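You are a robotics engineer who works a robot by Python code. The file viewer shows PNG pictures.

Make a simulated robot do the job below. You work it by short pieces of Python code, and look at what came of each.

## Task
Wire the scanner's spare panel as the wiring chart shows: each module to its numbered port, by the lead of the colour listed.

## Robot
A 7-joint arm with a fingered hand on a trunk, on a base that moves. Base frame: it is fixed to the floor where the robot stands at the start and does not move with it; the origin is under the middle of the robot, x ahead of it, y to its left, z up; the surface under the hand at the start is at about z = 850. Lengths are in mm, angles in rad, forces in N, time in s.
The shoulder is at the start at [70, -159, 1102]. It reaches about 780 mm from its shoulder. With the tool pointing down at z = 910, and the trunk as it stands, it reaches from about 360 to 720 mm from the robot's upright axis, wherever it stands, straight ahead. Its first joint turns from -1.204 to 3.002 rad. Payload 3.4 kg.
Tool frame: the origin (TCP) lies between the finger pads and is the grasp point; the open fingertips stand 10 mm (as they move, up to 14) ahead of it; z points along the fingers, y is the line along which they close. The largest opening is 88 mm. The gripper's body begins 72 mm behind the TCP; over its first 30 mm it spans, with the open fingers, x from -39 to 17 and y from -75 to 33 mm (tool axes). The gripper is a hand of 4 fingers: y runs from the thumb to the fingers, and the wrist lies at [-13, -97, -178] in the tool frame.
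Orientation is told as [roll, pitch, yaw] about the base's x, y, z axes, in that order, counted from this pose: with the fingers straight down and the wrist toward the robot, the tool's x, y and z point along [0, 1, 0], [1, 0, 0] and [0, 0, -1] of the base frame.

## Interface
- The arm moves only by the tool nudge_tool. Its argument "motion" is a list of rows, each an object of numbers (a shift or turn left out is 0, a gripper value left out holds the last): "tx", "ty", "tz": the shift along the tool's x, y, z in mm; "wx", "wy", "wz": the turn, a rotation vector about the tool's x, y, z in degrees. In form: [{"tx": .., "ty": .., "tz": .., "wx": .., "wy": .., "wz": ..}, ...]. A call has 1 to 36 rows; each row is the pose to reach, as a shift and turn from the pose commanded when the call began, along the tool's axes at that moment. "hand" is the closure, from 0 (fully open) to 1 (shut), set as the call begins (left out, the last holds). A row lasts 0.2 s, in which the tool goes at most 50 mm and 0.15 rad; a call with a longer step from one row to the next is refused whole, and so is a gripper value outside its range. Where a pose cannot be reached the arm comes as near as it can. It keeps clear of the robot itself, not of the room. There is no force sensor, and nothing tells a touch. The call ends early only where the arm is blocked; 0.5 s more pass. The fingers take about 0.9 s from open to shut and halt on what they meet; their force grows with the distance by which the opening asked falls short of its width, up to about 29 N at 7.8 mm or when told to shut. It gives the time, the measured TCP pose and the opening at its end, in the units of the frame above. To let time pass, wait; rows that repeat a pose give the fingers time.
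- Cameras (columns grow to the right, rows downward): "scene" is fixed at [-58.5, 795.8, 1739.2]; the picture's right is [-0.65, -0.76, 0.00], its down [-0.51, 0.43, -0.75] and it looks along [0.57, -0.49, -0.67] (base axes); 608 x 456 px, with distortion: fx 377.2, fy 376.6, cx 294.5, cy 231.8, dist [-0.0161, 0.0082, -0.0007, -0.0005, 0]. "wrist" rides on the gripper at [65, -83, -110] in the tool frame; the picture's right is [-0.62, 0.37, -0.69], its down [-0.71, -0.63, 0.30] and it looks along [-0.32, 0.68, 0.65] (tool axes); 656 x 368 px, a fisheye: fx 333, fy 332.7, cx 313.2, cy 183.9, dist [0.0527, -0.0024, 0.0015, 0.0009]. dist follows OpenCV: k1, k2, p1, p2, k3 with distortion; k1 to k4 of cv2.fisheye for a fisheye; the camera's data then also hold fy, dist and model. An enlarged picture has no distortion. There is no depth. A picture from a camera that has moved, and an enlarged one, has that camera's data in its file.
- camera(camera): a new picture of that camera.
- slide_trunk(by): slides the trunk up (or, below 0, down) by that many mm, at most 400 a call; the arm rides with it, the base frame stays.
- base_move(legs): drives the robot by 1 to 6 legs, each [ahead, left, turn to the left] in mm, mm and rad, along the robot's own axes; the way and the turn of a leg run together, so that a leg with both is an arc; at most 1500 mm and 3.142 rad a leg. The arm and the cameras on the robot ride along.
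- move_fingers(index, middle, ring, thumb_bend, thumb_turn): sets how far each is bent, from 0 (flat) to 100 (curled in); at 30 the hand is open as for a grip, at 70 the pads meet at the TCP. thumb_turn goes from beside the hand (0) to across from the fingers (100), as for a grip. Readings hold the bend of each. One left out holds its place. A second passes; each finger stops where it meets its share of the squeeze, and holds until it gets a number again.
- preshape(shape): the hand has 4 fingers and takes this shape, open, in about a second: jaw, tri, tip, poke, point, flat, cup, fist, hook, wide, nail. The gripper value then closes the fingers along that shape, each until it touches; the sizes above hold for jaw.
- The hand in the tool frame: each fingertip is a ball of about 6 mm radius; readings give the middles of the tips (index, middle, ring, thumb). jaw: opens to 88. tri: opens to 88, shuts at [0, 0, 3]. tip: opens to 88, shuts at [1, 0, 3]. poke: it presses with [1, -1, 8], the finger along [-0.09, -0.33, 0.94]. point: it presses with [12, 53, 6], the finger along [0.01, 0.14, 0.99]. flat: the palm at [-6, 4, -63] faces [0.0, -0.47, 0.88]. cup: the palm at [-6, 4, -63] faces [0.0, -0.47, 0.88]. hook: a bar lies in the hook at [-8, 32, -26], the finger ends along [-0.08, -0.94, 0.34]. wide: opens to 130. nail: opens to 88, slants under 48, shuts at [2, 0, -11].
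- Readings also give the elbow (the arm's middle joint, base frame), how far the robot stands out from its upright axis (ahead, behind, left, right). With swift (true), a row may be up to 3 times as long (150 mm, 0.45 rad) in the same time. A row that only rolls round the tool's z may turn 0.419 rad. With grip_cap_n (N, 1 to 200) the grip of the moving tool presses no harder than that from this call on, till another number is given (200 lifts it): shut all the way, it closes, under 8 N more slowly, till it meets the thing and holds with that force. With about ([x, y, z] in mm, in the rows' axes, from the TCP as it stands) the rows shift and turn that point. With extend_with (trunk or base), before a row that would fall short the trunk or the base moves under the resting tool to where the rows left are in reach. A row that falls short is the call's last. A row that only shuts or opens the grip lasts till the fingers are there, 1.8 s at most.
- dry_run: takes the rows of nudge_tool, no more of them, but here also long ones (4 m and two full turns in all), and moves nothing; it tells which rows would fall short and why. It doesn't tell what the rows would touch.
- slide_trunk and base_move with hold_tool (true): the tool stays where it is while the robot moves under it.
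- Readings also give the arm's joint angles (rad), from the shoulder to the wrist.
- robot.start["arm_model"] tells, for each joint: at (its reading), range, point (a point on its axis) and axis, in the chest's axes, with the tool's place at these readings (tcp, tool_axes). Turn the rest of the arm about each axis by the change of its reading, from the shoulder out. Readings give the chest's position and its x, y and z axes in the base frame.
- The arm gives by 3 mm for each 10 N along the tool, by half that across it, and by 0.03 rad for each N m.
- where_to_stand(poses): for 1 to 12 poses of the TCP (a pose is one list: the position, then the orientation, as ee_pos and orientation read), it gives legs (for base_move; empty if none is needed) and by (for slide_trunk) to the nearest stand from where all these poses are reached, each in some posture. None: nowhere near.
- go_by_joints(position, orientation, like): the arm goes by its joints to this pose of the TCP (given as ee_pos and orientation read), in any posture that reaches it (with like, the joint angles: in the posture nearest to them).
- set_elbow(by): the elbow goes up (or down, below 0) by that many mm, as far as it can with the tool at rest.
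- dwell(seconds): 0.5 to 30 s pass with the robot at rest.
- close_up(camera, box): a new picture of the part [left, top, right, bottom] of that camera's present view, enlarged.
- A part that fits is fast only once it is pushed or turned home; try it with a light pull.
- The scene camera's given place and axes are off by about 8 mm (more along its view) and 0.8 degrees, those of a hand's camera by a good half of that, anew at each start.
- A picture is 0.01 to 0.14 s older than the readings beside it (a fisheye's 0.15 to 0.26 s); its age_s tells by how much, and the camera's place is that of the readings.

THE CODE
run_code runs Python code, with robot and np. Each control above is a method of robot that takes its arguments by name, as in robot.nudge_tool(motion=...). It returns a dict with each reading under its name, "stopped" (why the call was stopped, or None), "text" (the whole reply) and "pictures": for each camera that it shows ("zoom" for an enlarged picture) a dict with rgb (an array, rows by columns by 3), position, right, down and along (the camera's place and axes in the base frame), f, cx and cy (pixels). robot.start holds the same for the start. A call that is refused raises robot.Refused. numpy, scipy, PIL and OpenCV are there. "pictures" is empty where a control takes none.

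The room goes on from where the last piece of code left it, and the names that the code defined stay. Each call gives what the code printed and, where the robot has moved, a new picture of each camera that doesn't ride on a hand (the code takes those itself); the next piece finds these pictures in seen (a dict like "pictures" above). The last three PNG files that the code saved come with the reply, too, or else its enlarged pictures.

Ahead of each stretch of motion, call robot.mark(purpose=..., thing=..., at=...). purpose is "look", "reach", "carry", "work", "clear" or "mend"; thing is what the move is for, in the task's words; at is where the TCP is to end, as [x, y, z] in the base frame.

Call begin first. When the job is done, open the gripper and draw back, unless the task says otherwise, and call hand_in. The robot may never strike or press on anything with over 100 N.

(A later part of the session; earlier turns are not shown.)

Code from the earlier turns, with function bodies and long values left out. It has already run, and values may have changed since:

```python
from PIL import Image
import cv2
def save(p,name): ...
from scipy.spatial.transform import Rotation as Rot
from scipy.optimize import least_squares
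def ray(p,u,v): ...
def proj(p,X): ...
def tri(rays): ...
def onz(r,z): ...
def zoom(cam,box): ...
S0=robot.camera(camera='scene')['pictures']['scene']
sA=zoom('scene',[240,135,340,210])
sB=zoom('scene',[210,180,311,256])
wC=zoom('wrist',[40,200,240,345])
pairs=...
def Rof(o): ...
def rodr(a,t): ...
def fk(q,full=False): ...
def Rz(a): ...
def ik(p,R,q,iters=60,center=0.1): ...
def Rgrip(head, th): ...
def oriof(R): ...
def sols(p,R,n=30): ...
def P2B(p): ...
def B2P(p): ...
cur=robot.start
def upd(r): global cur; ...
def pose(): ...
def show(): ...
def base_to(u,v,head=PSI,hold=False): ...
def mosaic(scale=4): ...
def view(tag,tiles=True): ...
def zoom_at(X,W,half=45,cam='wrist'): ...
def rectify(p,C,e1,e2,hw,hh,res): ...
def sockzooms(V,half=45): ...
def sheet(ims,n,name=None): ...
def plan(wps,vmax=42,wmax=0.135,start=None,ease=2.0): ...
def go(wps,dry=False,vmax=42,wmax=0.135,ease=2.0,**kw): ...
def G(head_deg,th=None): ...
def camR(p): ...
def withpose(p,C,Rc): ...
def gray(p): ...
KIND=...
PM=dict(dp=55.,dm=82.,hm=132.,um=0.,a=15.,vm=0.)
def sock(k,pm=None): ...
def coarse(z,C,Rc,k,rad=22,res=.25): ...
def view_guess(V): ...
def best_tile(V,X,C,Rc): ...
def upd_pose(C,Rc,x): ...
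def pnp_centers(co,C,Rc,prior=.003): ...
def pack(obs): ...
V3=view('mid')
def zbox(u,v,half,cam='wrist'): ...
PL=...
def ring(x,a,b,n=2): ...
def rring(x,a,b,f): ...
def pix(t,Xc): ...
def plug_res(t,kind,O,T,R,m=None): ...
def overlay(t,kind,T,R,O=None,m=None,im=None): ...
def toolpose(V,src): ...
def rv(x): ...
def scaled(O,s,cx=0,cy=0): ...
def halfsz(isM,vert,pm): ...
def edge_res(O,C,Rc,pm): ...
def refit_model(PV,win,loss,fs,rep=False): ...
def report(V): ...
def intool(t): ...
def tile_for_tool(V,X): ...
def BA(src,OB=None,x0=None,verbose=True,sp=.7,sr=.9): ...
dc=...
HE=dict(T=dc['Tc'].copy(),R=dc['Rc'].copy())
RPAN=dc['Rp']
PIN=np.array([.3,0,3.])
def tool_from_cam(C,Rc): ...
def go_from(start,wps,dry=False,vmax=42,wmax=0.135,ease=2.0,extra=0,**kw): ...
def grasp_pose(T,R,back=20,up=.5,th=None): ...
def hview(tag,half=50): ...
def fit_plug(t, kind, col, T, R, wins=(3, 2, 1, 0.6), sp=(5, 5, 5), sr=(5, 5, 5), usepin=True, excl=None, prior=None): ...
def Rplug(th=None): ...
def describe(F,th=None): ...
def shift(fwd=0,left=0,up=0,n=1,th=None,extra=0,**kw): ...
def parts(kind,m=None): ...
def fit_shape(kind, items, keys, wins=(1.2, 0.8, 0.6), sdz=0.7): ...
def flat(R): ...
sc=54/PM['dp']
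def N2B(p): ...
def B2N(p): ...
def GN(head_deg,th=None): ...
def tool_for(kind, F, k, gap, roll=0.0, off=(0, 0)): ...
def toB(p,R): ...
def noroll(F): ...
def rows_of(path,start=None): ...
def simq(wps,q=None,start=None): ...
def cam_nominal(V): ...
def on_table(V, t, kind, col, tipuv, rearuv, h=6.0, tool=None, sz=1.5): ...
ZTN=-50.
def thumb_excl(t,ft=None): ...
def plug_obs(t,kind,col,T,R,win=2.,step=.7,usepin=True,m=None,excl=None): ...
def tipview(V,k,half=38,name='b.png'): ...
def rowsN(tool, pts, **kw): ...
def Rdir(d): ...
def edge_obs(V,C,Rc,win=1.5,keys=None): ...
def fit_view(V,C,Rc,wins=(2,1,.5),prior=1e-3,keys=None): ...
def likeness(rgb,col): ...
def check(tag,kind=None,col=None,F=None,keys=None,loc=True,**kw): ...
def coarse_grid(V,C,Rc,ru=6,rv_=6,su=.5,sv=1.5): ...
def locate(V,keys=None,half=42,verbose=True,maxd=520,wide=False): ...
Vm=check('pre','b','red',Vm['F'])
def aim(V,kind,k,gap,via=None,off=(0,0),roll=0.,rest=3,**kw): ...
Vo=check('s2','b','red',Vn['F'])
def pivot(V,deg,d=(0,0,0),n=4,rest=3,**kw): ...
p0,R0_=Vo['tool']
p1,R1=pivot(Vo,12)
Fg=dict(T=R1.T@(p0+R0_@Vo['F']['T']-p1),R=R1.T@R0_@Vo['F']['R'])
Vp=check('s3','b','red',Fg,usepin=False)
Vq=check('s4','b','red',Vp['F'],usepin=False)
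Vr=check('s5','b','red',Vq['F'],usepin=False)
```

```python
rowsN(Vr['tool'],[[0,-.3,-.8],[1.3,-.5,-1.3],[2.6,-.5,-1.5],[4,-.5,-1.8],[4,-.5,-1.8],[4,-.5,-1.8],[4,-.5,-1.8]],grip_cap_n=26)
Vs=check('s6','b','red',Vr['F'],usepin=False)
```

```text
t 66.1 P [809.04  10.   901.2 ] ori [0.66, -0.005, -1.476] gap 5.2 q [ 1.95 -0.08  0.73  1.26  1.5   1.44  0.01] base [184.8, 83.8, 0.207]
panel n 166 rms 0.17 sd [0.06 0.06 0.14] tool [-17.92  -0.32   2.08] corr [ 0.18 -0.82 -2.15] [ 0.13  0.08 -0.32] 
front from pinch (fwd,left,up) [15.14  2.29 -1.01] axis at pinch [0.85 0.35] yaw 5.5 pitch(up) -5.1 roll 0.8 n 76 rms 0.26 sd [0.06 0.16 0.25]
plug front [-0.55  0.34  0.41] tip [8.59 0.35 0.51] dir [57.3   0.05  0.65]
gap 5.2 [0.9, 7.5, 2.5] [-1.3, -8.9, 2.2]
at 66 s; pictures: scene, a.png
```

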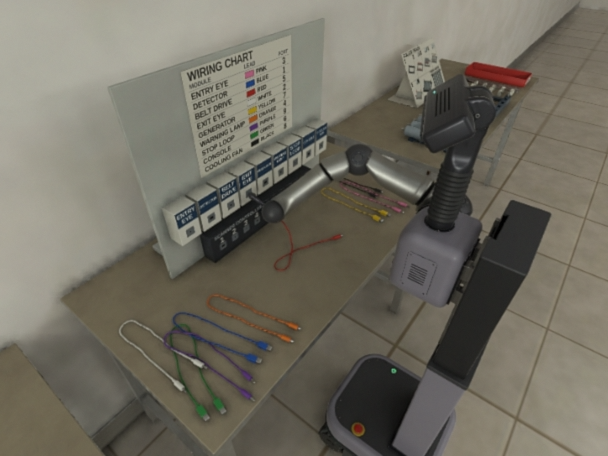

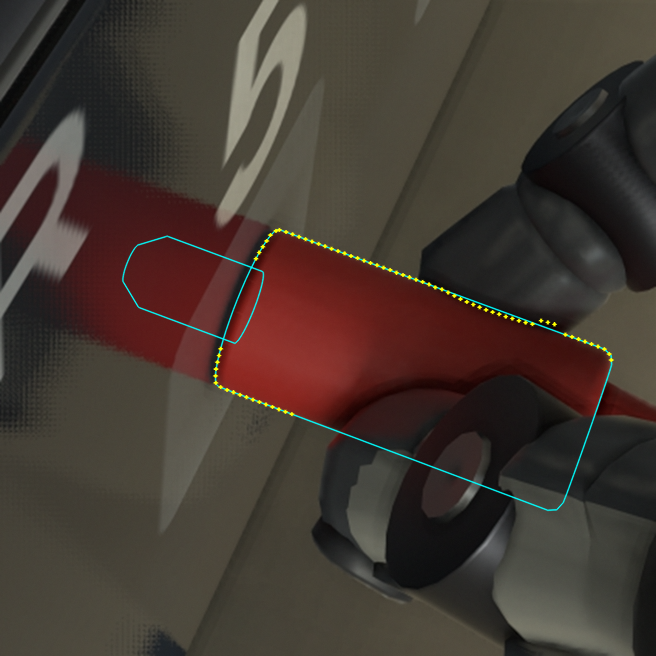

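```python
rowsN(Vs['tool'],[[1,0,0],[2,0,0],[2,0,0],[2,0,0],[2,0,0]])
Vt=check('s7','b','red',Vs['F'],usepin=False)
rowsN(Vt['tool'],[[-2,0,.4],[-4,0,.8],[-6,0,1.2],[-7.5,0,1.5],[-7.5,0,1.5],[-7.5,0,1.5],[-7.5,0,1.5]])
Vu=check('s8','b','red',Vt['F'],usepin=False)
```

```text
t 67.2 P [809.47   9.61 902.5 ] ori [0.659, -0.003, -1.476] gap 5.1 q [ 1.95 -0.08  0.73  1.26  1.5   1.44  0.01] base [184.7, 83.8, 0.207]
panel n 167 rms 0.15 sd [0.06 0.06 0.14] tool [-17.3   -0.36   2.35] corr [ 1.72  0.18 -0.84] [ 0.06  0.04 -0.36] 
front from pinch (fwd,left,up) [14.96  2.34 -1.19] axis at pinch [0.78 0.12] yaw 5.9 pitch(up) -5.0 roll 0.8 n 67 rms 0.14 sd [0.07 0.2  0.31]
plug front [-0.08  0.36  0.47] tip [9.05 0.44 0.58] dir [57.29  0.55  0.72]
gap 5.1 [0.9, 7.5, 2.5] [-1.3, -8.9, 2.2]
t 68.7 P [808.82   8.93 902.3 ] ori [0.66, -0.003, -1.475] gap 5.0 q [ 1.96 -0.07  0.73  1.28  1.5   1.44  0.03] base [184.9, 83.8, 0.207]
panel n 173 rms 0.21 sd [0.07 0.06 0.15] tool [-19.    -0.01   2.42] corr [ 2.04 -0.08 -1.75] [ 0.07  0.07 -0.2 ] 
front from pinch (fwd,left,up) [16.67  2.19 -1.41] axis at pinch [0.62 0.04] yaw 5.4 pitch(up) -5.0 roll 0.8 n 71 rms 0.25 sd [0.07 0.18 0.29]
plug front [-0.07  0.44  0.53] tip [9.07 0.46 0.67] dir [57.29  0.1   0.88]
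gap 5.0 [0.9, 7.5, 2.5] [0.5, -8.4, 2.0]
at 69 s; pictures: scene, a.png
```

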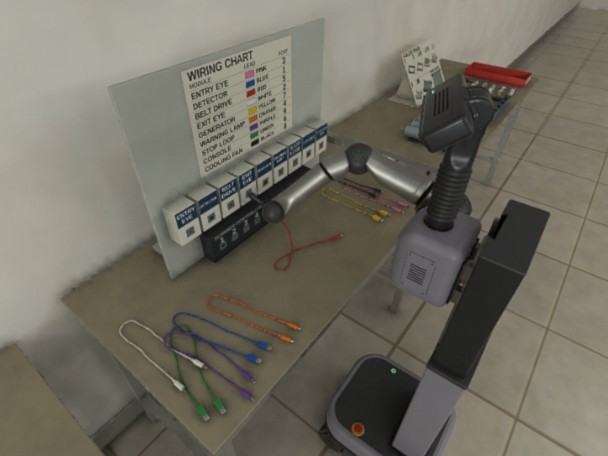

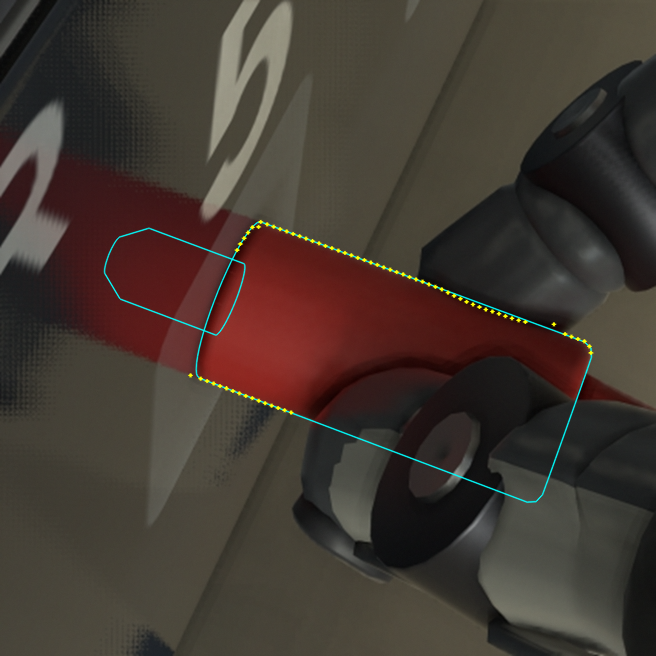

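```python
def tiny(): Image.fromarray(np.zeros((8,8,3),np.uint8)).save('a.png')
Vsc=dict(tag='scene',tiles=[],extra=[sA,sB,zoom('scene',[160,180,260,255]),zoom('scene',[170,205,270,280])],z={})
Cs,Rs=B2N(S0['position']),RPAN.T@camR(S0)
pts=[(sock(k),v[0]) for k,v in pairs.items() if k in KIND]+[(B2N(dc['tips'][k])*sc,pairs[k][0]) for k in ('redA','redB','pinkA','pinkB')]
pts=[(np.r_[X[:2],-44.] if X[2]<-30 else X,o) for X,o in pts]
def fs(x,O=None):
    C,Rc=upd_pose(Cs,Rs,x);r=[(proj(withpose(o[0],C,Rc),X)[0]-o[1:])/(1.5 if X[2]>-30 else 1.5) for X,o in pts]
    if O is not None: q=edge_res(O,C,Rc,PM)/.7;r.append(q/(1+q*q)**.3)
    return np.r_[np.concatenate(r),x[:3]/10,x[3:]/2.8]
x=least_squares(fs,np.zeros(6)).x
for win in (2,1):
    O=pack(edge_obs(Vsc,*upd_pose(Cs,Rs,x),win));s=least_squares(fs,x,args=(O,));x=s.x
SC=upd_pose(Cs,Rs,x);print(x,len(O['k']),np.median(abs(edge_res(O,*SC,PM))),s.fun[:26]*1.5)
def scn(t): return withpose(t,*SC)
def szoom(X,half=25):
    return zoom_at(np.array(X,float),scn(S0),half,'scene')
def stop_(t,uv,h=6.): return onz(ray(scn(t),*uv),ZTN+h)
def topview(C,hw,hh,res=1.,name='a.png',h=4):
    # map of the table as seen from above: up = toward the panel, left = left
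    C=np.array([C[0],C[1],ZTN+h]);cs=np.array([C+[a*hh,b*hw,0] for a in(-1,1) for b in(-1,1)]);uv=proj(scn(S0),cs)
    lo=np.maximum(uv.min(0),0);hi=np.minimum(uv.max(0),[608,456]);im=None
    nx=max(1,int(np.ceil((hi[0]-lo[0])/(130*res))));ny=max(1,int(np.ceil((hi[1]-lo[1])/(97*res))));sx=(hi[0]-lo[0])/nx;sy=(hi[1]-lo[1])/ny
    for i in range(nx):
        for j in range(ny):
            t=zoom('scene',[max(lo[0]+i*sx-3,0),max(lo[1]+j*sy-3,0),min(lo[0]+(i+1)*sx+3,608),min(lo[1]+(j+1)*sy+3,456)])
            a=rectify(scn(t),C,np.array([0,-1.,0]),np.array([-1.,0,0]),hw,hh,res);ok=cv2.erode((a.sum(2)>0).astype(np.uint8),np.ones((5,5)))>0
            if im is None: im=np.zeros_like(a)
            im[ok]=a[ok]
    im=np.clip(im*1.25,0,255).astype(np.uint8)
    for u in range(-500,101,100):
        y=int((C[0]+hh-u)/res)
        if 0<=y<im.shape[0]: cv2.line(im,(0,y),(12,y),(255,255,255),1);cv2.putText(im,str(u),(14,y+4),0,.4,(255,255,255))
    for v in range(-800,801,100):
        x_=int((C[1]+hw-v)/res)
        if 0<=x_<im.shape[1]: cv2.line(im,(x_,im.shape[0]-12),(x_,im.shape[0]),(255,255,255),1);cv2.putText(im,str(v),(x_-14,im.shape[0]-16),0,.4,(255,255,255))
    if name: Image.fromarray(im).save(name)
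    return im
topview([-200,80],640,250,1.)
print('base',B2N(np.r_[cur['robot x, y, heading'][:2],0]))
```

```text
[-0.69 -8.53  0.16 -0.22 -1.49 -1.22] 648 0.0761008540265205 [-0.51 -1.22 -0.9   0.16 -0.92  0.47 -0.38 -0.42 -0.63 -0.63 -0.46 -0.66 -0.71 -0.46 -0.74 -0.93 -0.51 -0.95  0.08  1.53  0.7   1.09  0.06  0.25 -0.54 -0.01]
base [-628.59   27.54 -899.32]
at 69 s; pictures: a.png
```

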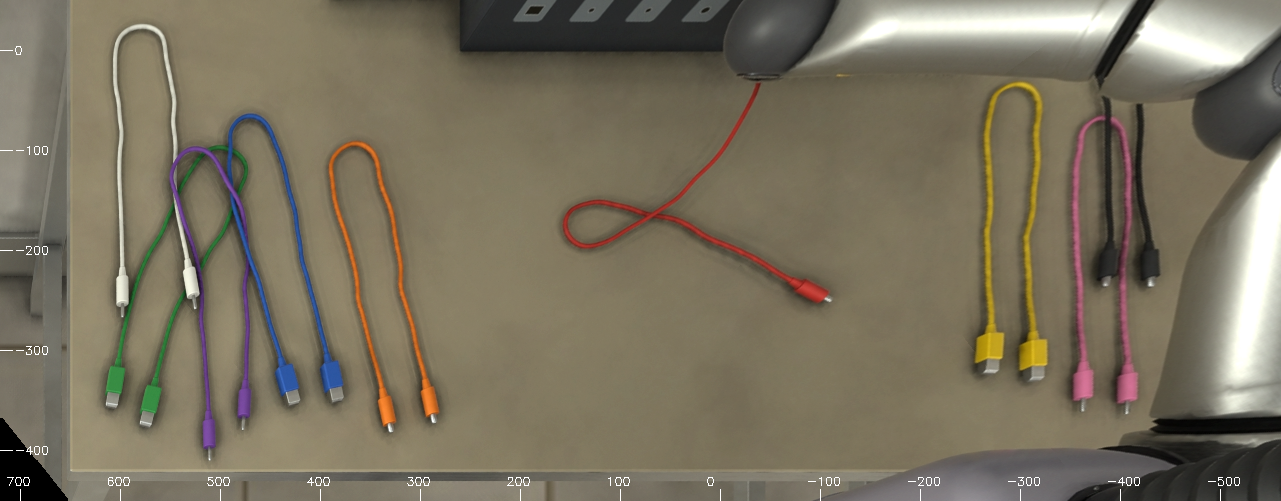

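```python
def camN(vi): C,Rc=dc['cams'][vi];return B2N(C)*sc,RPAN.T@Rc
def guess_from(t,C,Rc,kind,front_top,rear_top,h):
    q=withpose(t,C,Rc);A=onz(ray(q,*front_top),ZTN+h);B=onz(ray(q,*rear_top),ZTN+h);R=Rz(np.arctan2(*(A-B)[1::-1]));print(np.linalg.norm(A-B));return np.r_[A[:2],ZTN+6],R
C3,R3=camN(3);t=V3['yel']
for a,b in [((280,184),(352,214)),((158,268),(232,305)),((343,155),(400,181)),((300,187),(343,155))]:
    print(np.linalg.norm(onz(ray(withpose(t,C3,R3),*a),ZTN+12)-onz(ray(withpose(t,C3,R3),*b),ZTN+12)))
items=[(t,'yellow',C3,R3,*guess_from(t,C3,R3,'u',(316,199),(195,286),12)),(t,'yellow',C3,R3,*guess_from(t,C3,R3,'u',(516,333),(396,426),12))]
t=wC;C0,R0c=camN(0)
items+=[(t,'yellow',C0,R0c,*guess_from(t,C0,R0c,'u',(468,356),(499,311),12)),(t,'yellow',C0,R0c,*guess_from(t,C0,R0c,'u',(540,405),(563,360),12))]
PL['u'].update(f=.15,f2=.8,f3=.8,tp=0,cw=1.2)
m,o,Os=fit_shape('u',items,['L','a','b','f2','f3','pa','pb','l','c','cw'],wins=(3,2,1.2,.8,.6),sdz=.5)
def crop(it,oo,O,kind,m,size=340):
    im=overlay(it[0],kind,*oo,O,m);c=pix(it[0],(oo[0]-oo[1][:,0]*7)[None])[0];h=int(26*it[0]['f']/oo[0][2]);return cv2.resize(cv2.getRectSubPix(im,(2*h,2*h),tuple(map(float,c))),(size,size))
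ims=[crop(it,oo,O,'u',m) for it,oo,O in zip(items[:3],o,Os)];mU=m;itU=items
t=V3['pink'];PL['j'].update(L=24,a=6,f=.15,f2=.8,tp=0,c=1.7)
items=[]
for t,C,Rc,a,b in [(V3['pink'],C3,R3,(603,340),(425,440)),(V3['pink'],C3,R3,(422,245),(232,335)),(wC,C0,R0c,(580,537),(612,453))]:
    T,R=guess_from(t,C,Rc,'j',a,b,6);items.append((t,'pink',C,Rc,T-R[:,0]*14,R))
m,o,Os=fit_shape('j',items,['L','a','r','l','c','rt'],wins=(3,2,1.2,.8,.6),sdz=.5);mJ=m;itJ=items
ims+=[crop(it,oo,O,'j',m) for it,oo,O in zip(items,o,Os)]
sheet(ims,3,'a.png')
```

```text
13.30524319824772
13.870654020757662
11.14257101071203
9.59620824481322
24.373623094750457
24.470078355804766
24.15976971776664
23.154050042462355
76 {'L': 25.18, 'a': 7.5, 'b': 6.19, 'f2': 1.24, 'f3': 1.83, 'pa': 6.4, 'pb': 3.26, 'l': 13.06, 'c': 2.15, 'cw': 1.26}
[[-0.24  0.31  0.01 -0.87]
 [-0.59  0.2  -2.78 -2.49]
 [-0.24  0.78 -0.43  0.09]
 [ 0.05 -0.07  1.13  1.12]
 [-0.12  0.17 -0.03 -0.01]]
[0.15, 0.12, 0.07, 0.08]
39.42488757236979
38.99011393437767
39.1733970249737
35 {'L': 25.91, 'a': 5.98, 'r': 1.52, 'l': 13.48, 'c': 1.32, 'rt': 1.02}
[[-0.02 -0.52 -0.8 ]
 [ 0.28 -0.02  0.05]
 [ 0.26 -0.17 -0.05]
 [ 0.4   0.4  -0.37]
 [ 0.03 -0.02 -0.01]]
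[0.11, 0.11, 0.11]
at 69 s; pictures: a.png
```

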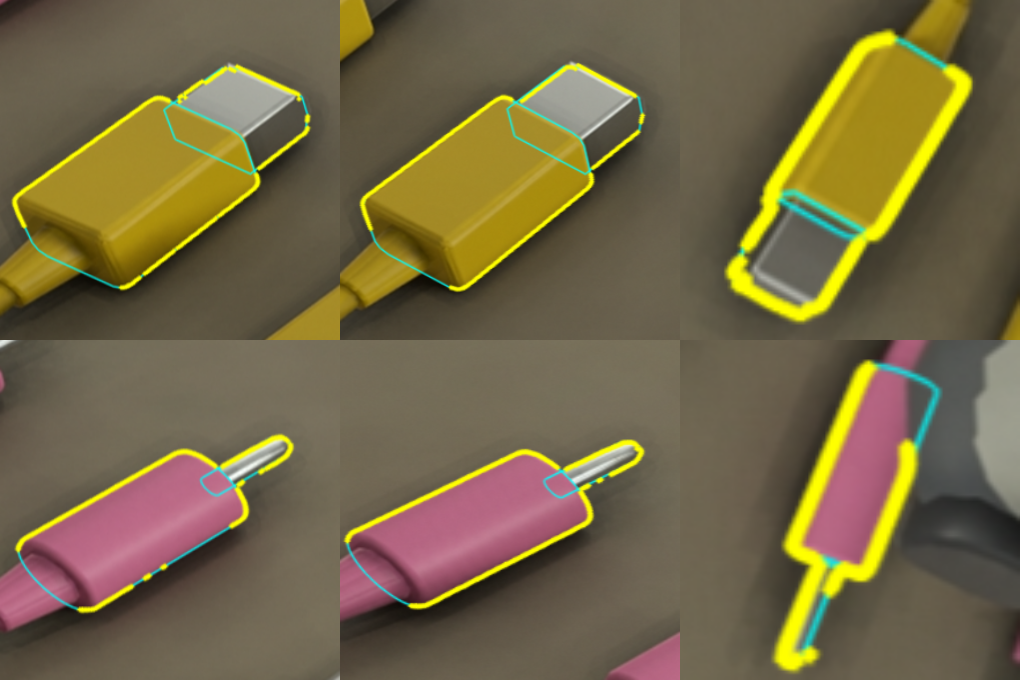

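```python
PL['u']=mU;PL['j']=dict(PL['b'],r=1.74,l=13.8,c=1.3,rt=.95)
TH=np.radians(38)
def HN(head_deg,th=None): return Rgrip(np.radians(head_deg),TH if th is None else np.radians(th))
def toolN():
    # present tool pose in the panel frame from the readings and the last camera correction
    p,R=pose();p,R=B2N(p),RPAN.T@R
    return p+ECORR[0],ECORR[1]@R
ECORR=[np.zeros(3),np.eye(3)]
def set_ecorr(V):
    p,R=np.array(V['rd']['ee_pos']),Rof(V['rd']['orientation']);ECORR[:]=[V['tool'][0]-B2N(p),V['tool'][1]@(RPAN.T@R).T];print('ecorr',ECORR[0],np.degrees(Rot.from_matrix(ECORR[1]).as_rotvec()))
set_ecorr(Vu);set_ecorr(Vm)
def mark(purpose,thing,pN): robot.mark(purpose=purpose,thing=thing,at=[round(float(a)) for a in N2B(pN)])
def scene_plug(kind,col,tipN,head,half=14):
    # refine a plug's pose on the table in an enlarged scene picture
    R=Rz(np.radians(head));T=np.array([tipN[0],tipN[1],ZTN+6])-R[:,0]*PL[kind]['l'];t=szoom(T-R[:,0]*8,half);C,Rc=SC;best=None
    for st in ([0,0],[3,0],[-3,0],[0,3],[0,-3]):
        x=np.r_[st,0.]
        def ps(x): return Rc.T@(T+[x[0],x[1],0]-C),Rc.T@Rz(x[2]/20)@R
        for win in (5,3,1.5,1):
            O=plug_obs(t,kind,col,*ps(x),win=win,step=1,usepin=False)
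            if len(O)<8: break
            def f(x): q=plug_res(t,kind,O,*ps(x))/win;return np.r_[q/(1+q*q)**.35,x/[20,20,8]]
            x=least_squares(f,x).x
        else:
            n=(abs(plug_res(t,kind,O,*ps(x)))<.7).sum()
            if best is None or n>best[0]: best=(n,x,O)
    n,x,O=best;im=overlay(t,kind,*ps(x),O);Rn=Rz(x[2]/20)@R;Tn=T+[x[0],x[1],0]
    print(col,'front',Tn,'head %.1f'%np.degrees(np.arctan2(Rn[1,0],Rn[0,0])),'n',n);return dict(T=Tn,R=Rn,im=im,kind=kind,col=col)
def hover_pose(P_,back=19.5,up=16): return grasp_pose(P_['T'],P_['R'],back=back,up=up)
Py=scene_plug('u','yellow',(-322,-271),182)
hv=hover_pose(Py,19)
st=Vu['tool']
wp=[(st[0]+[-10,0,16],st[1]),(np.array([-95,-25,50.]),HN(-20)),(np.array([-215,-160,65.]),HN(-90)),(hv[0]+[5,10,35],HN(-165)),hv]
go_from(st,wp,dry=True);Image.fromarray(Py['im']).save('a.png')
```

```text
ecorr [-1.85 -1.4  -0.56] [ 0.   -0.06 -0.21]
ecorr [-1.25 -1.98 -1.26] [-0.   -0.04 -0.3 ]
yellow front [-311.24 -265.54  -44.  ] head 176.5 n 54
26 every row is in reach
fingertips at the last pose, as now bent (base frame): [[570.0, -137.0, 873.0], [610.0, -142.0, 910.0], [624.0, -141.0, 905.0], [572.0, -153.0, 874.0]]
at 69 s; pictures: scene, a.png
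```

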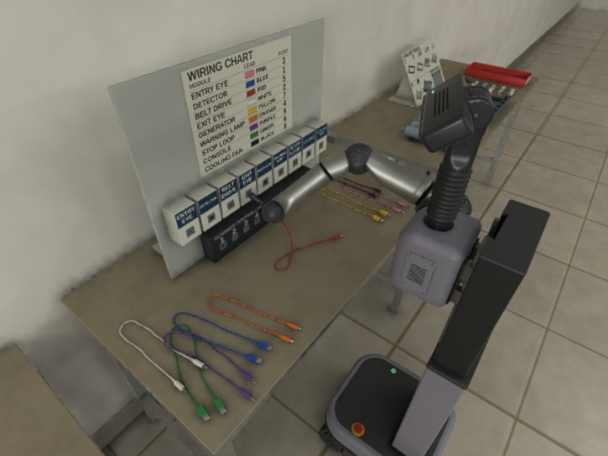

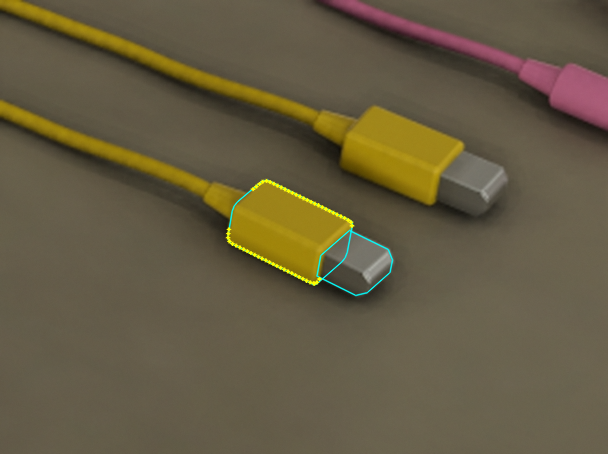

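```python
mark('clear','red lead',st[0]+[-10,0,16])
shift(0,0,0,hand=0.68)
mark('reach','yellow lead',hv[0])
go_from(st,wp,extra=3)
def hover_look(P_,tag,loc=True):
    V=view(tag,False);V['h']=zoom_at(PIN+Rplug()@[9,0,-16],intool(V['W']),55)
    p,R=toolN();V['toolE']=(p,R)
    F=fit_plug(V['h'],P_['kind'],P_['col'],R.T@(P_['T']-p),R.T@P_['R'],wins=(5,3,2,1,.6),sp=(6,6,2.),sr=(1,1.5,8),excl=thumb_excl(V['h']))
    V['F']=F;describe(F);print('plug by readings',p+R@F['T'],'expected',P_['T']);Image.fromarray(F['im']).save('a.png');return V
Vy=hover_look(Py,'hov_y')
save(szoom([-20,0,0],25),'b.png')
```

```text
t 70.4 P [809.05   8.57 902.1 ] ori [0.66, -0.003, -1.476] gap 27.4 q [ 1.96 -0.08  0.73  1.28  1.5   1.44  0.03] base [184.8, 83.8, 0.207]
29 rows; err [-1.15 -2.5  -0.94] [ 0.17 -0.03  0.1 ]
t 76.3 P [ 532.98 -256.92  873.2 ] ori [0.664, -0.003, 1.699] gap 27.5 q [2.2  1.12 0.37 1.49 2.68 1.54 1.74] base [184.8, 83.8, 0.207]
front from pinch (fwd,left,up) [ 17.83  -1.63 -13.66] axis at pinch [ -1.93 -14.06] yaw 1.0 pitch(up) 1.3 roll -0.5 n 148 rms 0.69 sd [0.06 0.13 0.22]
plug by readings [-309.55 -268.1   -43.21] expected [-311.24 -265.54  -44.  ]
at 76 s; pictures: scene, a.png, b.png
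```

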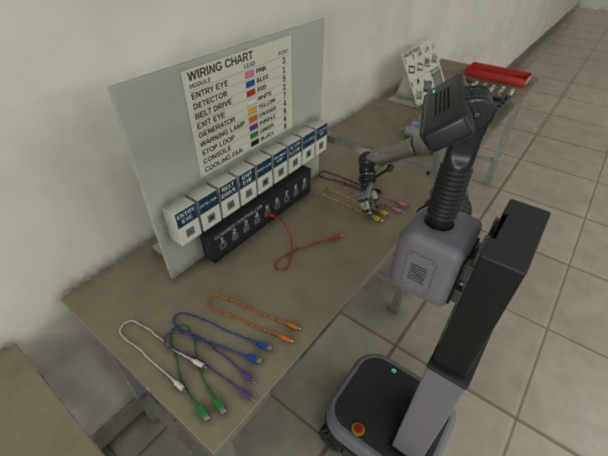

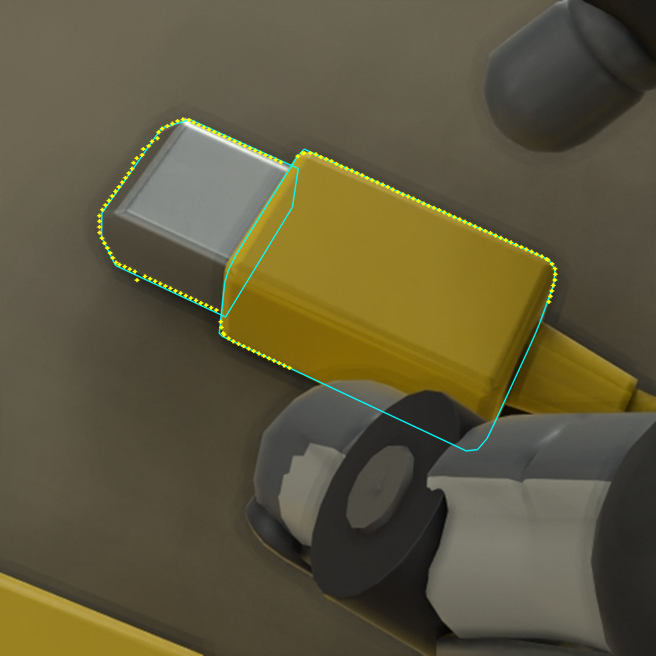

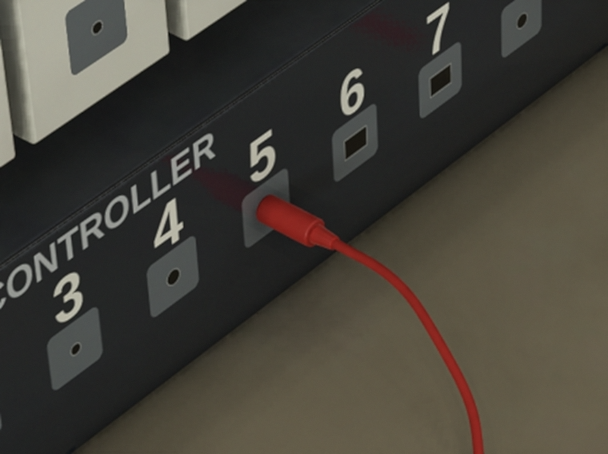

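```python
p,R=Vy['toolE'];Cc,Rc=p+R@HE['T'],R@HE['R'];T=p+R@Vy['F']['T'];d=T-Cc;T=T+d*(-44-T[2])/d[2]
tz=szoom(Py['T']+[8,-22,0],14)
items=[(Vy['h'],'yellow',Cc,Rc,T,flat(R@Vy['F']['R']))]+itU[:2]
PL['u'].update(f=.8,f3=1.2,pb=3.9,pa=6.1)
def fit_shape(kind,items,keys,wins=(1.2,.8,.6),sdz=.7,excl=None):
    m0=dict(PL[kind]);n=len(keys);x=np.zeros(n+5*len(items))
    def un(x):
        m=dict(m0,**{k:m0[k]+x[i] for i,k in enumerate(keys)});o=[]
        for j,(t,col,C,Rc,T,R) in enumerate(items):
            e=x[n+5*j:n+5*j+5];o.append((Rc.T@(T+e[:3]-C),Rc.T@Rz(e[3]/20)@R@rv([0,e[4]/20,0])))
        return m,o
    for win in wins:
        m,o=un(x);Os=[plug_obs(it[0],kind,it[1],*oo,win=win,step=.35,m=m,usepin=win<1.5,excl=(excl or {}).get(j)) for j,(it,oo) in enumerate(zip(items,o))]
        def f(x):
            m,o=un(x);q=np.concatenate([plug_res(it[0],kind,O,*oo,m) for it,O,oo in zip(items,Os,o)])/(.6 if win<1.5 else 3)
            return np.r_[q/(1+q*q)**.35,x[:n]/1.5,x[n:]/np.tile([5,5,sdz,3,.05],len(items))]
        s=least_squares(f,x);x=s.x
    m,o=un(x);print(round(s.cost),{k:round(float(m[k]),2) for k in keys},np.sqrt(np.diag(np.linalg.inv(s.jac.T@s.jac)))[:n]);print(x[n:].reshape(-1,5).T);print([round(float(np.median(abs(plug_res(it[0],kind,O,*oo,m)))),2) for it,O,oo in zip(items,Os,o)])
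    return m,o,Os
m,o,Os=fit_shape('u',items,['L','a','b','f','f2','f3','pa','pb','l','c','cw'],wins=(2,1.2,.8,.6,.6),sdz=.4,excl={0:thumb_excl(Vy['h'])})
sheet([crop(it,oo,None,'u',m,520) for it,oo,O in zip(items[:2],o,Os)],2,'a.png')
```

```text
91 {'L': 25.9, 'a': 7.41, 'b': 5.82, 'f': 1.19, 'f2': 1.15, 'f3': 1.12, 'pa': 6.67, 'pb': 2.59, 'l': 13.36, 'c': 1.44, 'cw': 2.17} [0.1  0.05 0.1  0.1  0.07 0.22 0.04 0.06 0.12 0.11 0.18]
[[-0.54 -0.93 -0.65]
 [ 0.2  -0.55 -0.05]
 [-0.21 -0.17  0.29]
 [-0.32  0.09 -0.18]
 [ 0.01 -0.07  0.07]]
[0.2, 0.16, 0.25]
at 76 s; pictures: a.png
```

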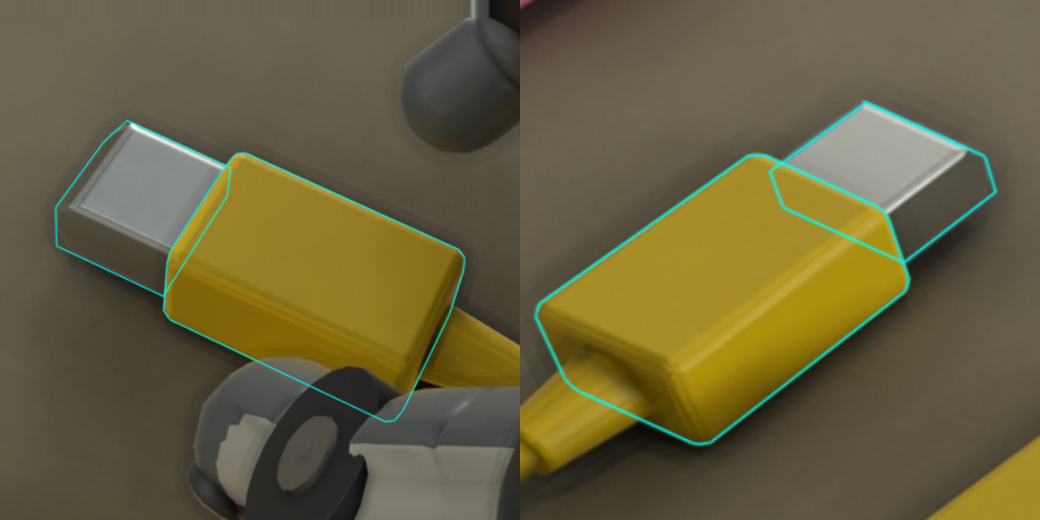

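```python
def parts(kind,m=None):
    m=m or PL[kind]; f=m['f'];f2=m.get('f2',f);L=m['L'];tp=m.get('tp',0)
    xs=[(0,f),(-.3*f,.3*f),(-f,0),(-L+f2,-tp),(-L+.3*f2,.3*f2-tp),(-L,f2-tp)]
    if kind=='u':
        body=np.vstack([rring(x,m['a']-d,m['b']-d,max(m['f3']-d,.05)) for x,d in xs]);pf=m['pf']
        pin=np.vstack([rring(0,m['pa'],m['pb'],pf),rring(m['l']-m['c'],m['pa'],m['pb'],pf),rring(m['l'],m['pa']-m['cw'],m['pb']-m['cw'],pf)])
    else:
        body=np.vstack([ring(x,m['a']-d,m['a']-d) for x,d in xs])
        pin=np.vstack([ring(0,m['r'],m['r']),ring(m['l']-m['c'],m['r'],m['r']),ring(m['l'],m['rt'],m['rt'])])
    return [body,pin]
PL['u'].update(m);PL['u'].update(pa=6,pb=4,pf=.8,cw=1.2,c=1.5,l=13,L=26)
m,o,Os=fit_shape('u',items,['a','b','f','f2','f3','pf','l','c','cw'],wins=(1.2,.8,.6,.6),sdz=.6,excl={0:thumb_excl(Vy['h'])})
sheet([crop(it,oo,None,'u',m,520) for it,oo,O in zip(items[:2],o,Os)],2,'a.png')
PL['u']=m
p,R=toolN();F=fit_plug(Vy['h'],'u','yellow',Vy['F']['T'],Vy['F']['R'],sp=(6,6,2.),sr=(1,1.5,8),excl=thumb_excl(Vy['h']));describe(F);print(p+R@F['T']);Vy['F']=F
```

```text
82 {'a': 7.51, 'b': 6.01, 'f': 1.37, 'f2': 1.44, 'f3': 1.56, 'pf': 0.4, 'l': 13.21, 'c': 2.05, 'cw': 3.42} [0.05 0.09 0.09 0.07 0.18 0.04 0.17 0.16 0.35]
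[[-0.62 -1.08 -0.64]
 [ 0.16 -0.82 -0.02]
 [-0.19 -0.5   0.36]
 [-0.25  0.13 -0.16]
 [-0.02 -0.01  0.07]]
[0.1, 0.15, 0.16]
front from pinch (fwd,left,up) [ 18.66  -2.15 -14.55] axis at pinch [ -2.43 -14.88] yaw 0.9 pitch(up) 1.0 roll -0.4 n 141 rms 0.29 sd [0.05 0.14 0.25]
[-310.34 -267.53  -44.1 ]
at 76 s; pictures: a.png
```

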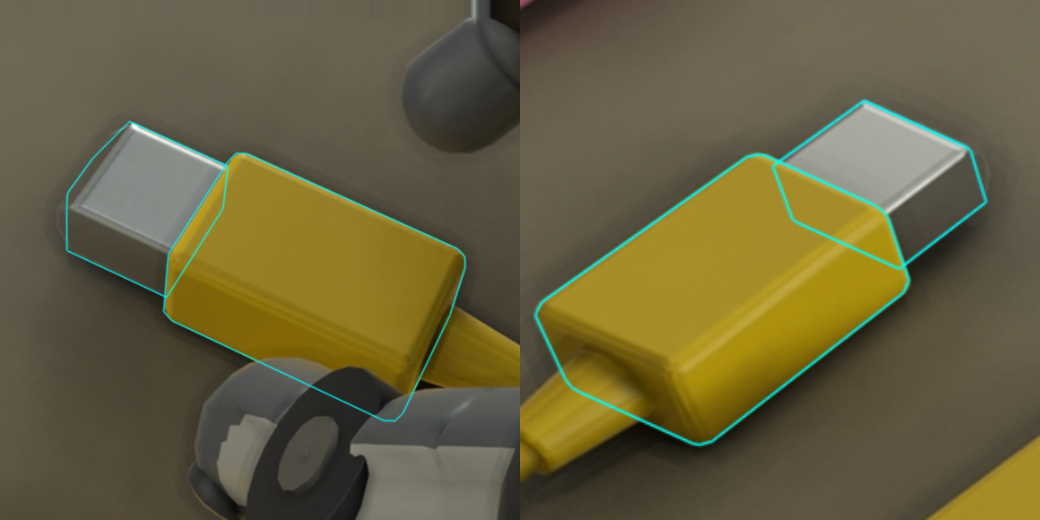

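```python
PL['u'].update(cw=1.5,c=2.,l=13.1)
def descend(V,back=19.5,up=.6,roll=0.,**kw):
    p,R=V['toolE'];F=V['F'];T=p+R@F['T'];Rp=R@F['R'];g=grasp_pose(T,Rp,back=back,up=up)
    mid=g[0]+[0,0,max(7,.55*(p[2]-g[0][2]))]
    return go_from((p,R),[(mid,g[1]),g],vmax=6,ease=.8,**kw)
def close(cap=6,n=5): return shift(0,0,0,hand=1.0,grip_cap_n=cap,extra=n)
def nominalF(back=19.5,up=-1): return dict(T=PIN+Rplug()@[back,0,up],R=Rplug())
Vy['toolE']=toolN()
descend(Vy,up=.8);close(8,4)
Vy2=check('grip_y','u','yellow',nominalF(),loc=False,sr=(2,5,5))
```

```text
4 rows; err [-0.33  1.38  1.68] [-0.22  0.07 -0.01]
t 77.6 P [ 533.66 -253.07  860.8 ] ori [0.665, 0.004, 1.714] gap 27.5 q [2.1  1.13 0.46 1.48 2.64 1.53 1.75] base [184.8, 83.8, 0.207]
t 79.6 P [ 533.68 -252.98  860.8 ] ori [0.665, 0.004, 1.714] gap 10.0 q [2.1  1.13 0.46 1.48 2.64 1.53 1.75] base [184.8, 83.8, 0.207]
front from pinch (fwd,left,up) [19.24  1.31 -1.48] axis at pinch [ 0.95 -1.25] yaw 1.1 pitch(up) -0.7 roll 0.8 n 136 rms 0.26 sd [0.04 0.1  0.16]
gap 10.0 [0.3, 11.3, 4.0] [-0.5, -13.3, 2.5]
at 80 s; pictures: scene, a.png
```

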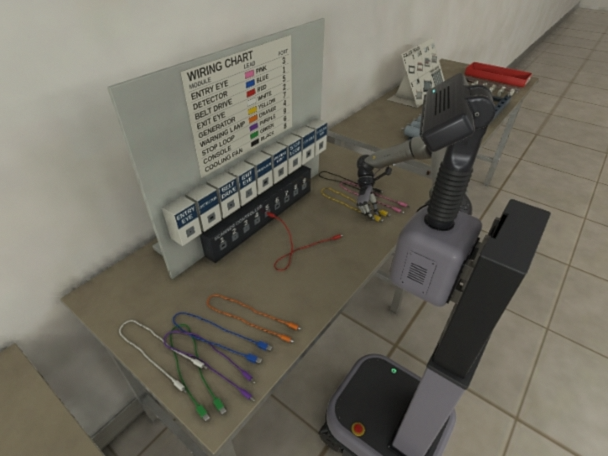

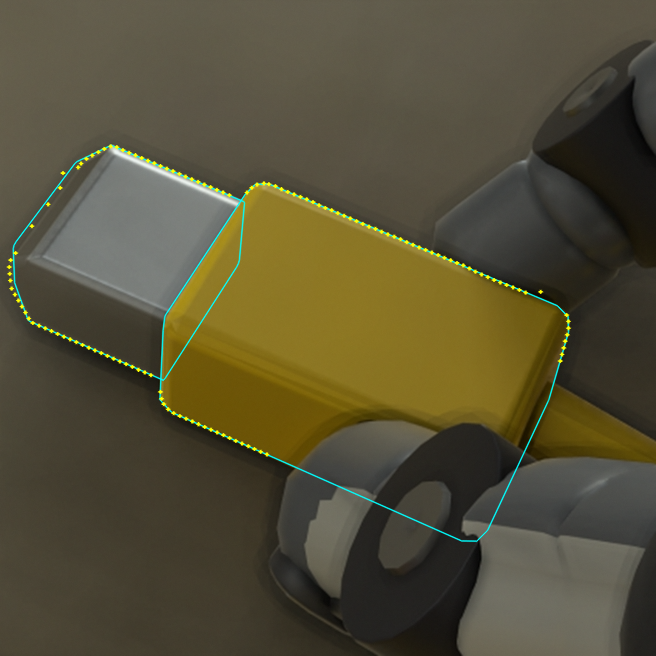

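```python
def hview(tag,half=54):
    V=view(tag,False); V['h']=zoom_at(PIN+Rplug()@[13,0,0],intool(V['W']),half); return V
def headof(R):
    d=R@Rplug()[:,0];return np.degrees(np.arctan2(d[1],d[0]))
Fy=Vy2['F'];st=toolN();end=tool_for('u',Fy,'p7',12)
wp=[(st[0]+[0,0,28],st[1]),(np.array([-275,-250,50.]),HN(210)),(np.array([-220,-205,80.]),HN(272)),(np.array([-125,-140,45.]),HN(335)),end]
mark('carry','yellow lead',tool_for('u',Fy,'p7',-13)[0])
go_from(st,wp,extra=3,wmax=.145,vmax=45)
Vy3=check('pre7','u','yellow',Fy,sr=(3,10,10))
topview([-200,-150],420,250,1.3,'b.png')
```

```text
28 rows; err [-0.13  2.24 -1.81] [ 0.04 -0.26  0.06]
t 85.4 P [778.01 -95.32 902.  ] ori [0.679, -0.013, -1.399] gap 10.3 q [2.18 0.14 0.51 1.74 1.36 1.21 0.18] base [184.8, 83.8, 0.207]
panel n 105 rms 0.30 sd [0.1  0.06 0.1 ] tool [ -48.11 -105.74    2.04] corr [ 1.69 -0.43 -0.88] [ 0.06  0.04 -0.35] 
front from pinch (fwd,left,up) [19.57  1.51 -1.  ] axis at pinch [ 0.93 -1.47] yaw 1.7 pitch(up) 1.4 roll 0.8 n 149 rms 0.48 sd [0.04 0.12 0.17]
plug front [ -26.39 -104.7    -0.84] tip [ -13.3  -104.56   -0.35] dir [57.26  0.6   2.18]
gap 10.3 [0.1, 10.2, 3.9] [-0.5, -13.3, 2.5]
at 85 s; pictures: scene, a.png, b.png
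```

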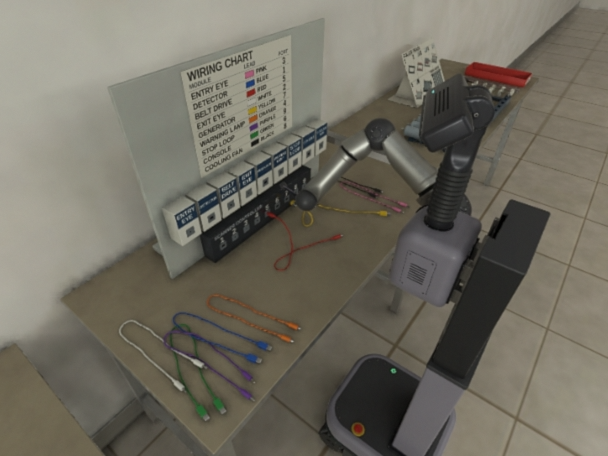

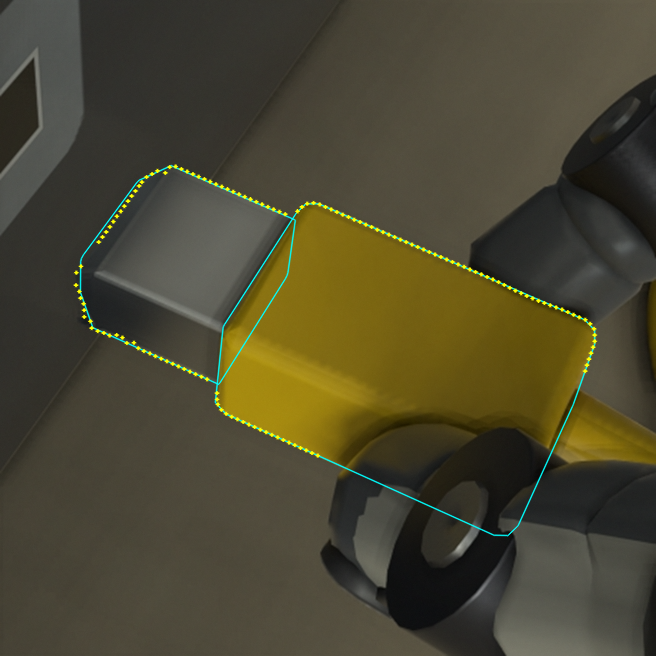

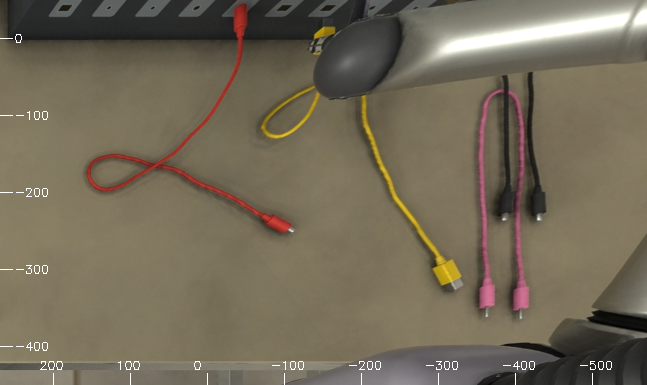

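```python
mark('work','yellow lead',tool_for('u',Vy3['F'],'p7',-13)[0])
aim(Vy3,'u','p7',0.8,via=5,vmax=4)
Vy4=check('m7','u','yellow',Vy3['F'],sr=(2,5,5));tipview(Vy4,'p7')
Image.fromarray(np.clip(np.asarray(szoom(sock('p7')+[-12,0,0],10)['rgb'])*1.4,0,255).astype(np.uint8)).save('c.png')
```

```text
7 rows; err [ 0.42 -1.19 -0.58] [-0.31  0.07 -0.12]
t 86.8 P [791.  -99.7 903.1] ori [0.64, -0.02, -1.411] gap 9.7 q [2.16 0.15 0.52 1.66 1.41 1.21 0.07] base [184.8, 83.8, 0.207]
panel n 106 rms 0.21 sd [0.07 0.06 0.09] tool [ -35.03 -109.85    2.93] corr [ 1.64 -2.22 -0.46] [ 0.1   0.06 -0.34] 
front from pinch (fwd,left,up) [19.51  1.17 -0.92] axis at pinch [ 0.87 -1.51] yaw 0.9 pitch(up) 1.7 roll -0.1 n 136 rms 0.40 sd [0.04 0.13 0.19]
plug front [ -13.5  -109.37   -0.72] tip [  -0.4  -109.55   -0.66] dir [57.29 -0.79  0.28]
gap 9.7 [0.1, 10.2, 3.9] [-0.1, -13.0, 3.2]
at 87 s; pictures: scene, a.png, b.png, c.png
```

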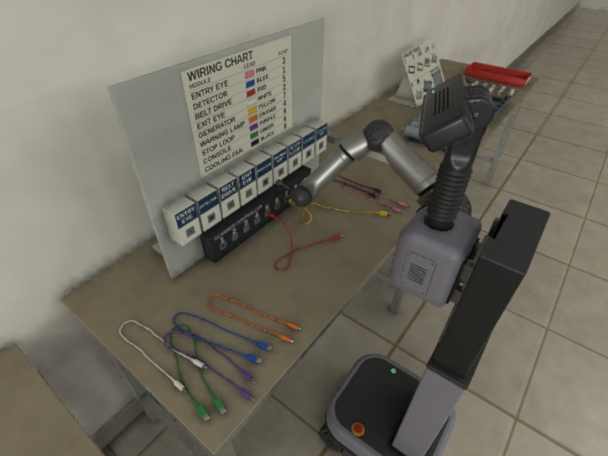

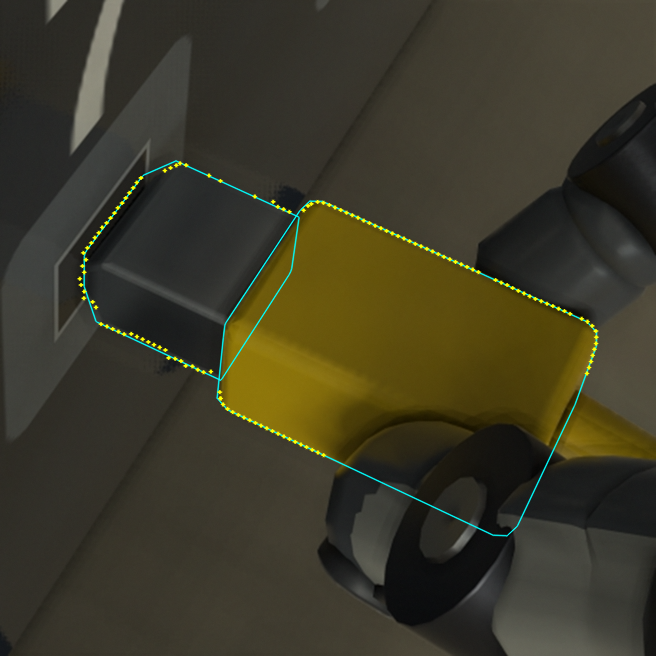

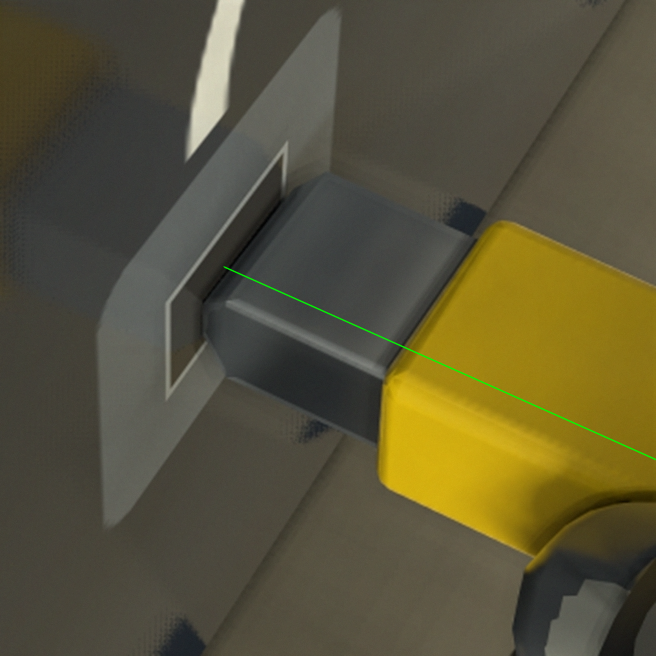

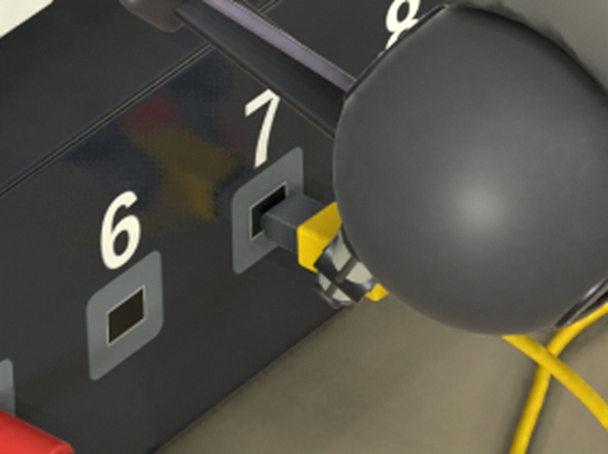

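```python
rowsN(Vy4['tool'],[[0,1.3,.7],[.8,1.8,1.0],[2,1.8,1.0],[2,1.8,1.0],[2,1.8,1.0],[2,1.8,1.0]])
Vy5=check('m7','u','yellow',Vy4['F'],sr=(2,5,5),usepin=False);sheet([Vy5['F']['im'],tipview(Vy5,'p7',name=None)],2,'a.png')
```

```text
t 88.7 P [792.89 -98.96 906.5 ] ori [0.639, -0.019, -1.408] gap 12.2 q [2.16 0.14 0.52 1.64 1.42 1.22 0.06] base [184.8, 83.8, 0.207]
panel n 104 rms 0.18 sd [0.08 0.07 0.13] tool [ -32.65 -108.62    6.  ] corr [ 0.67 -0.59 -1.06] [-0.05  0.09 -0.35] 
front from pinch (fwd,left,up) [18.12  0.19 -3.02] axis at pinch [ 1.   -1.79] yaw -2.6 pitch(up) -3.9 roll -1.2 n 78 rms 0.22 sd [0.08 0.16 0.25]
plug front [ -12.59 -109.15    0.29] tip [   0.42 -110.15   -0.9 ] dir [56.89 -4.37 -5.24]
gap 12.2 [0.2, 9.6, 2.9] [-0.1, -12.3, 2.4]
at 89 s; pictures: scene, a.png
```

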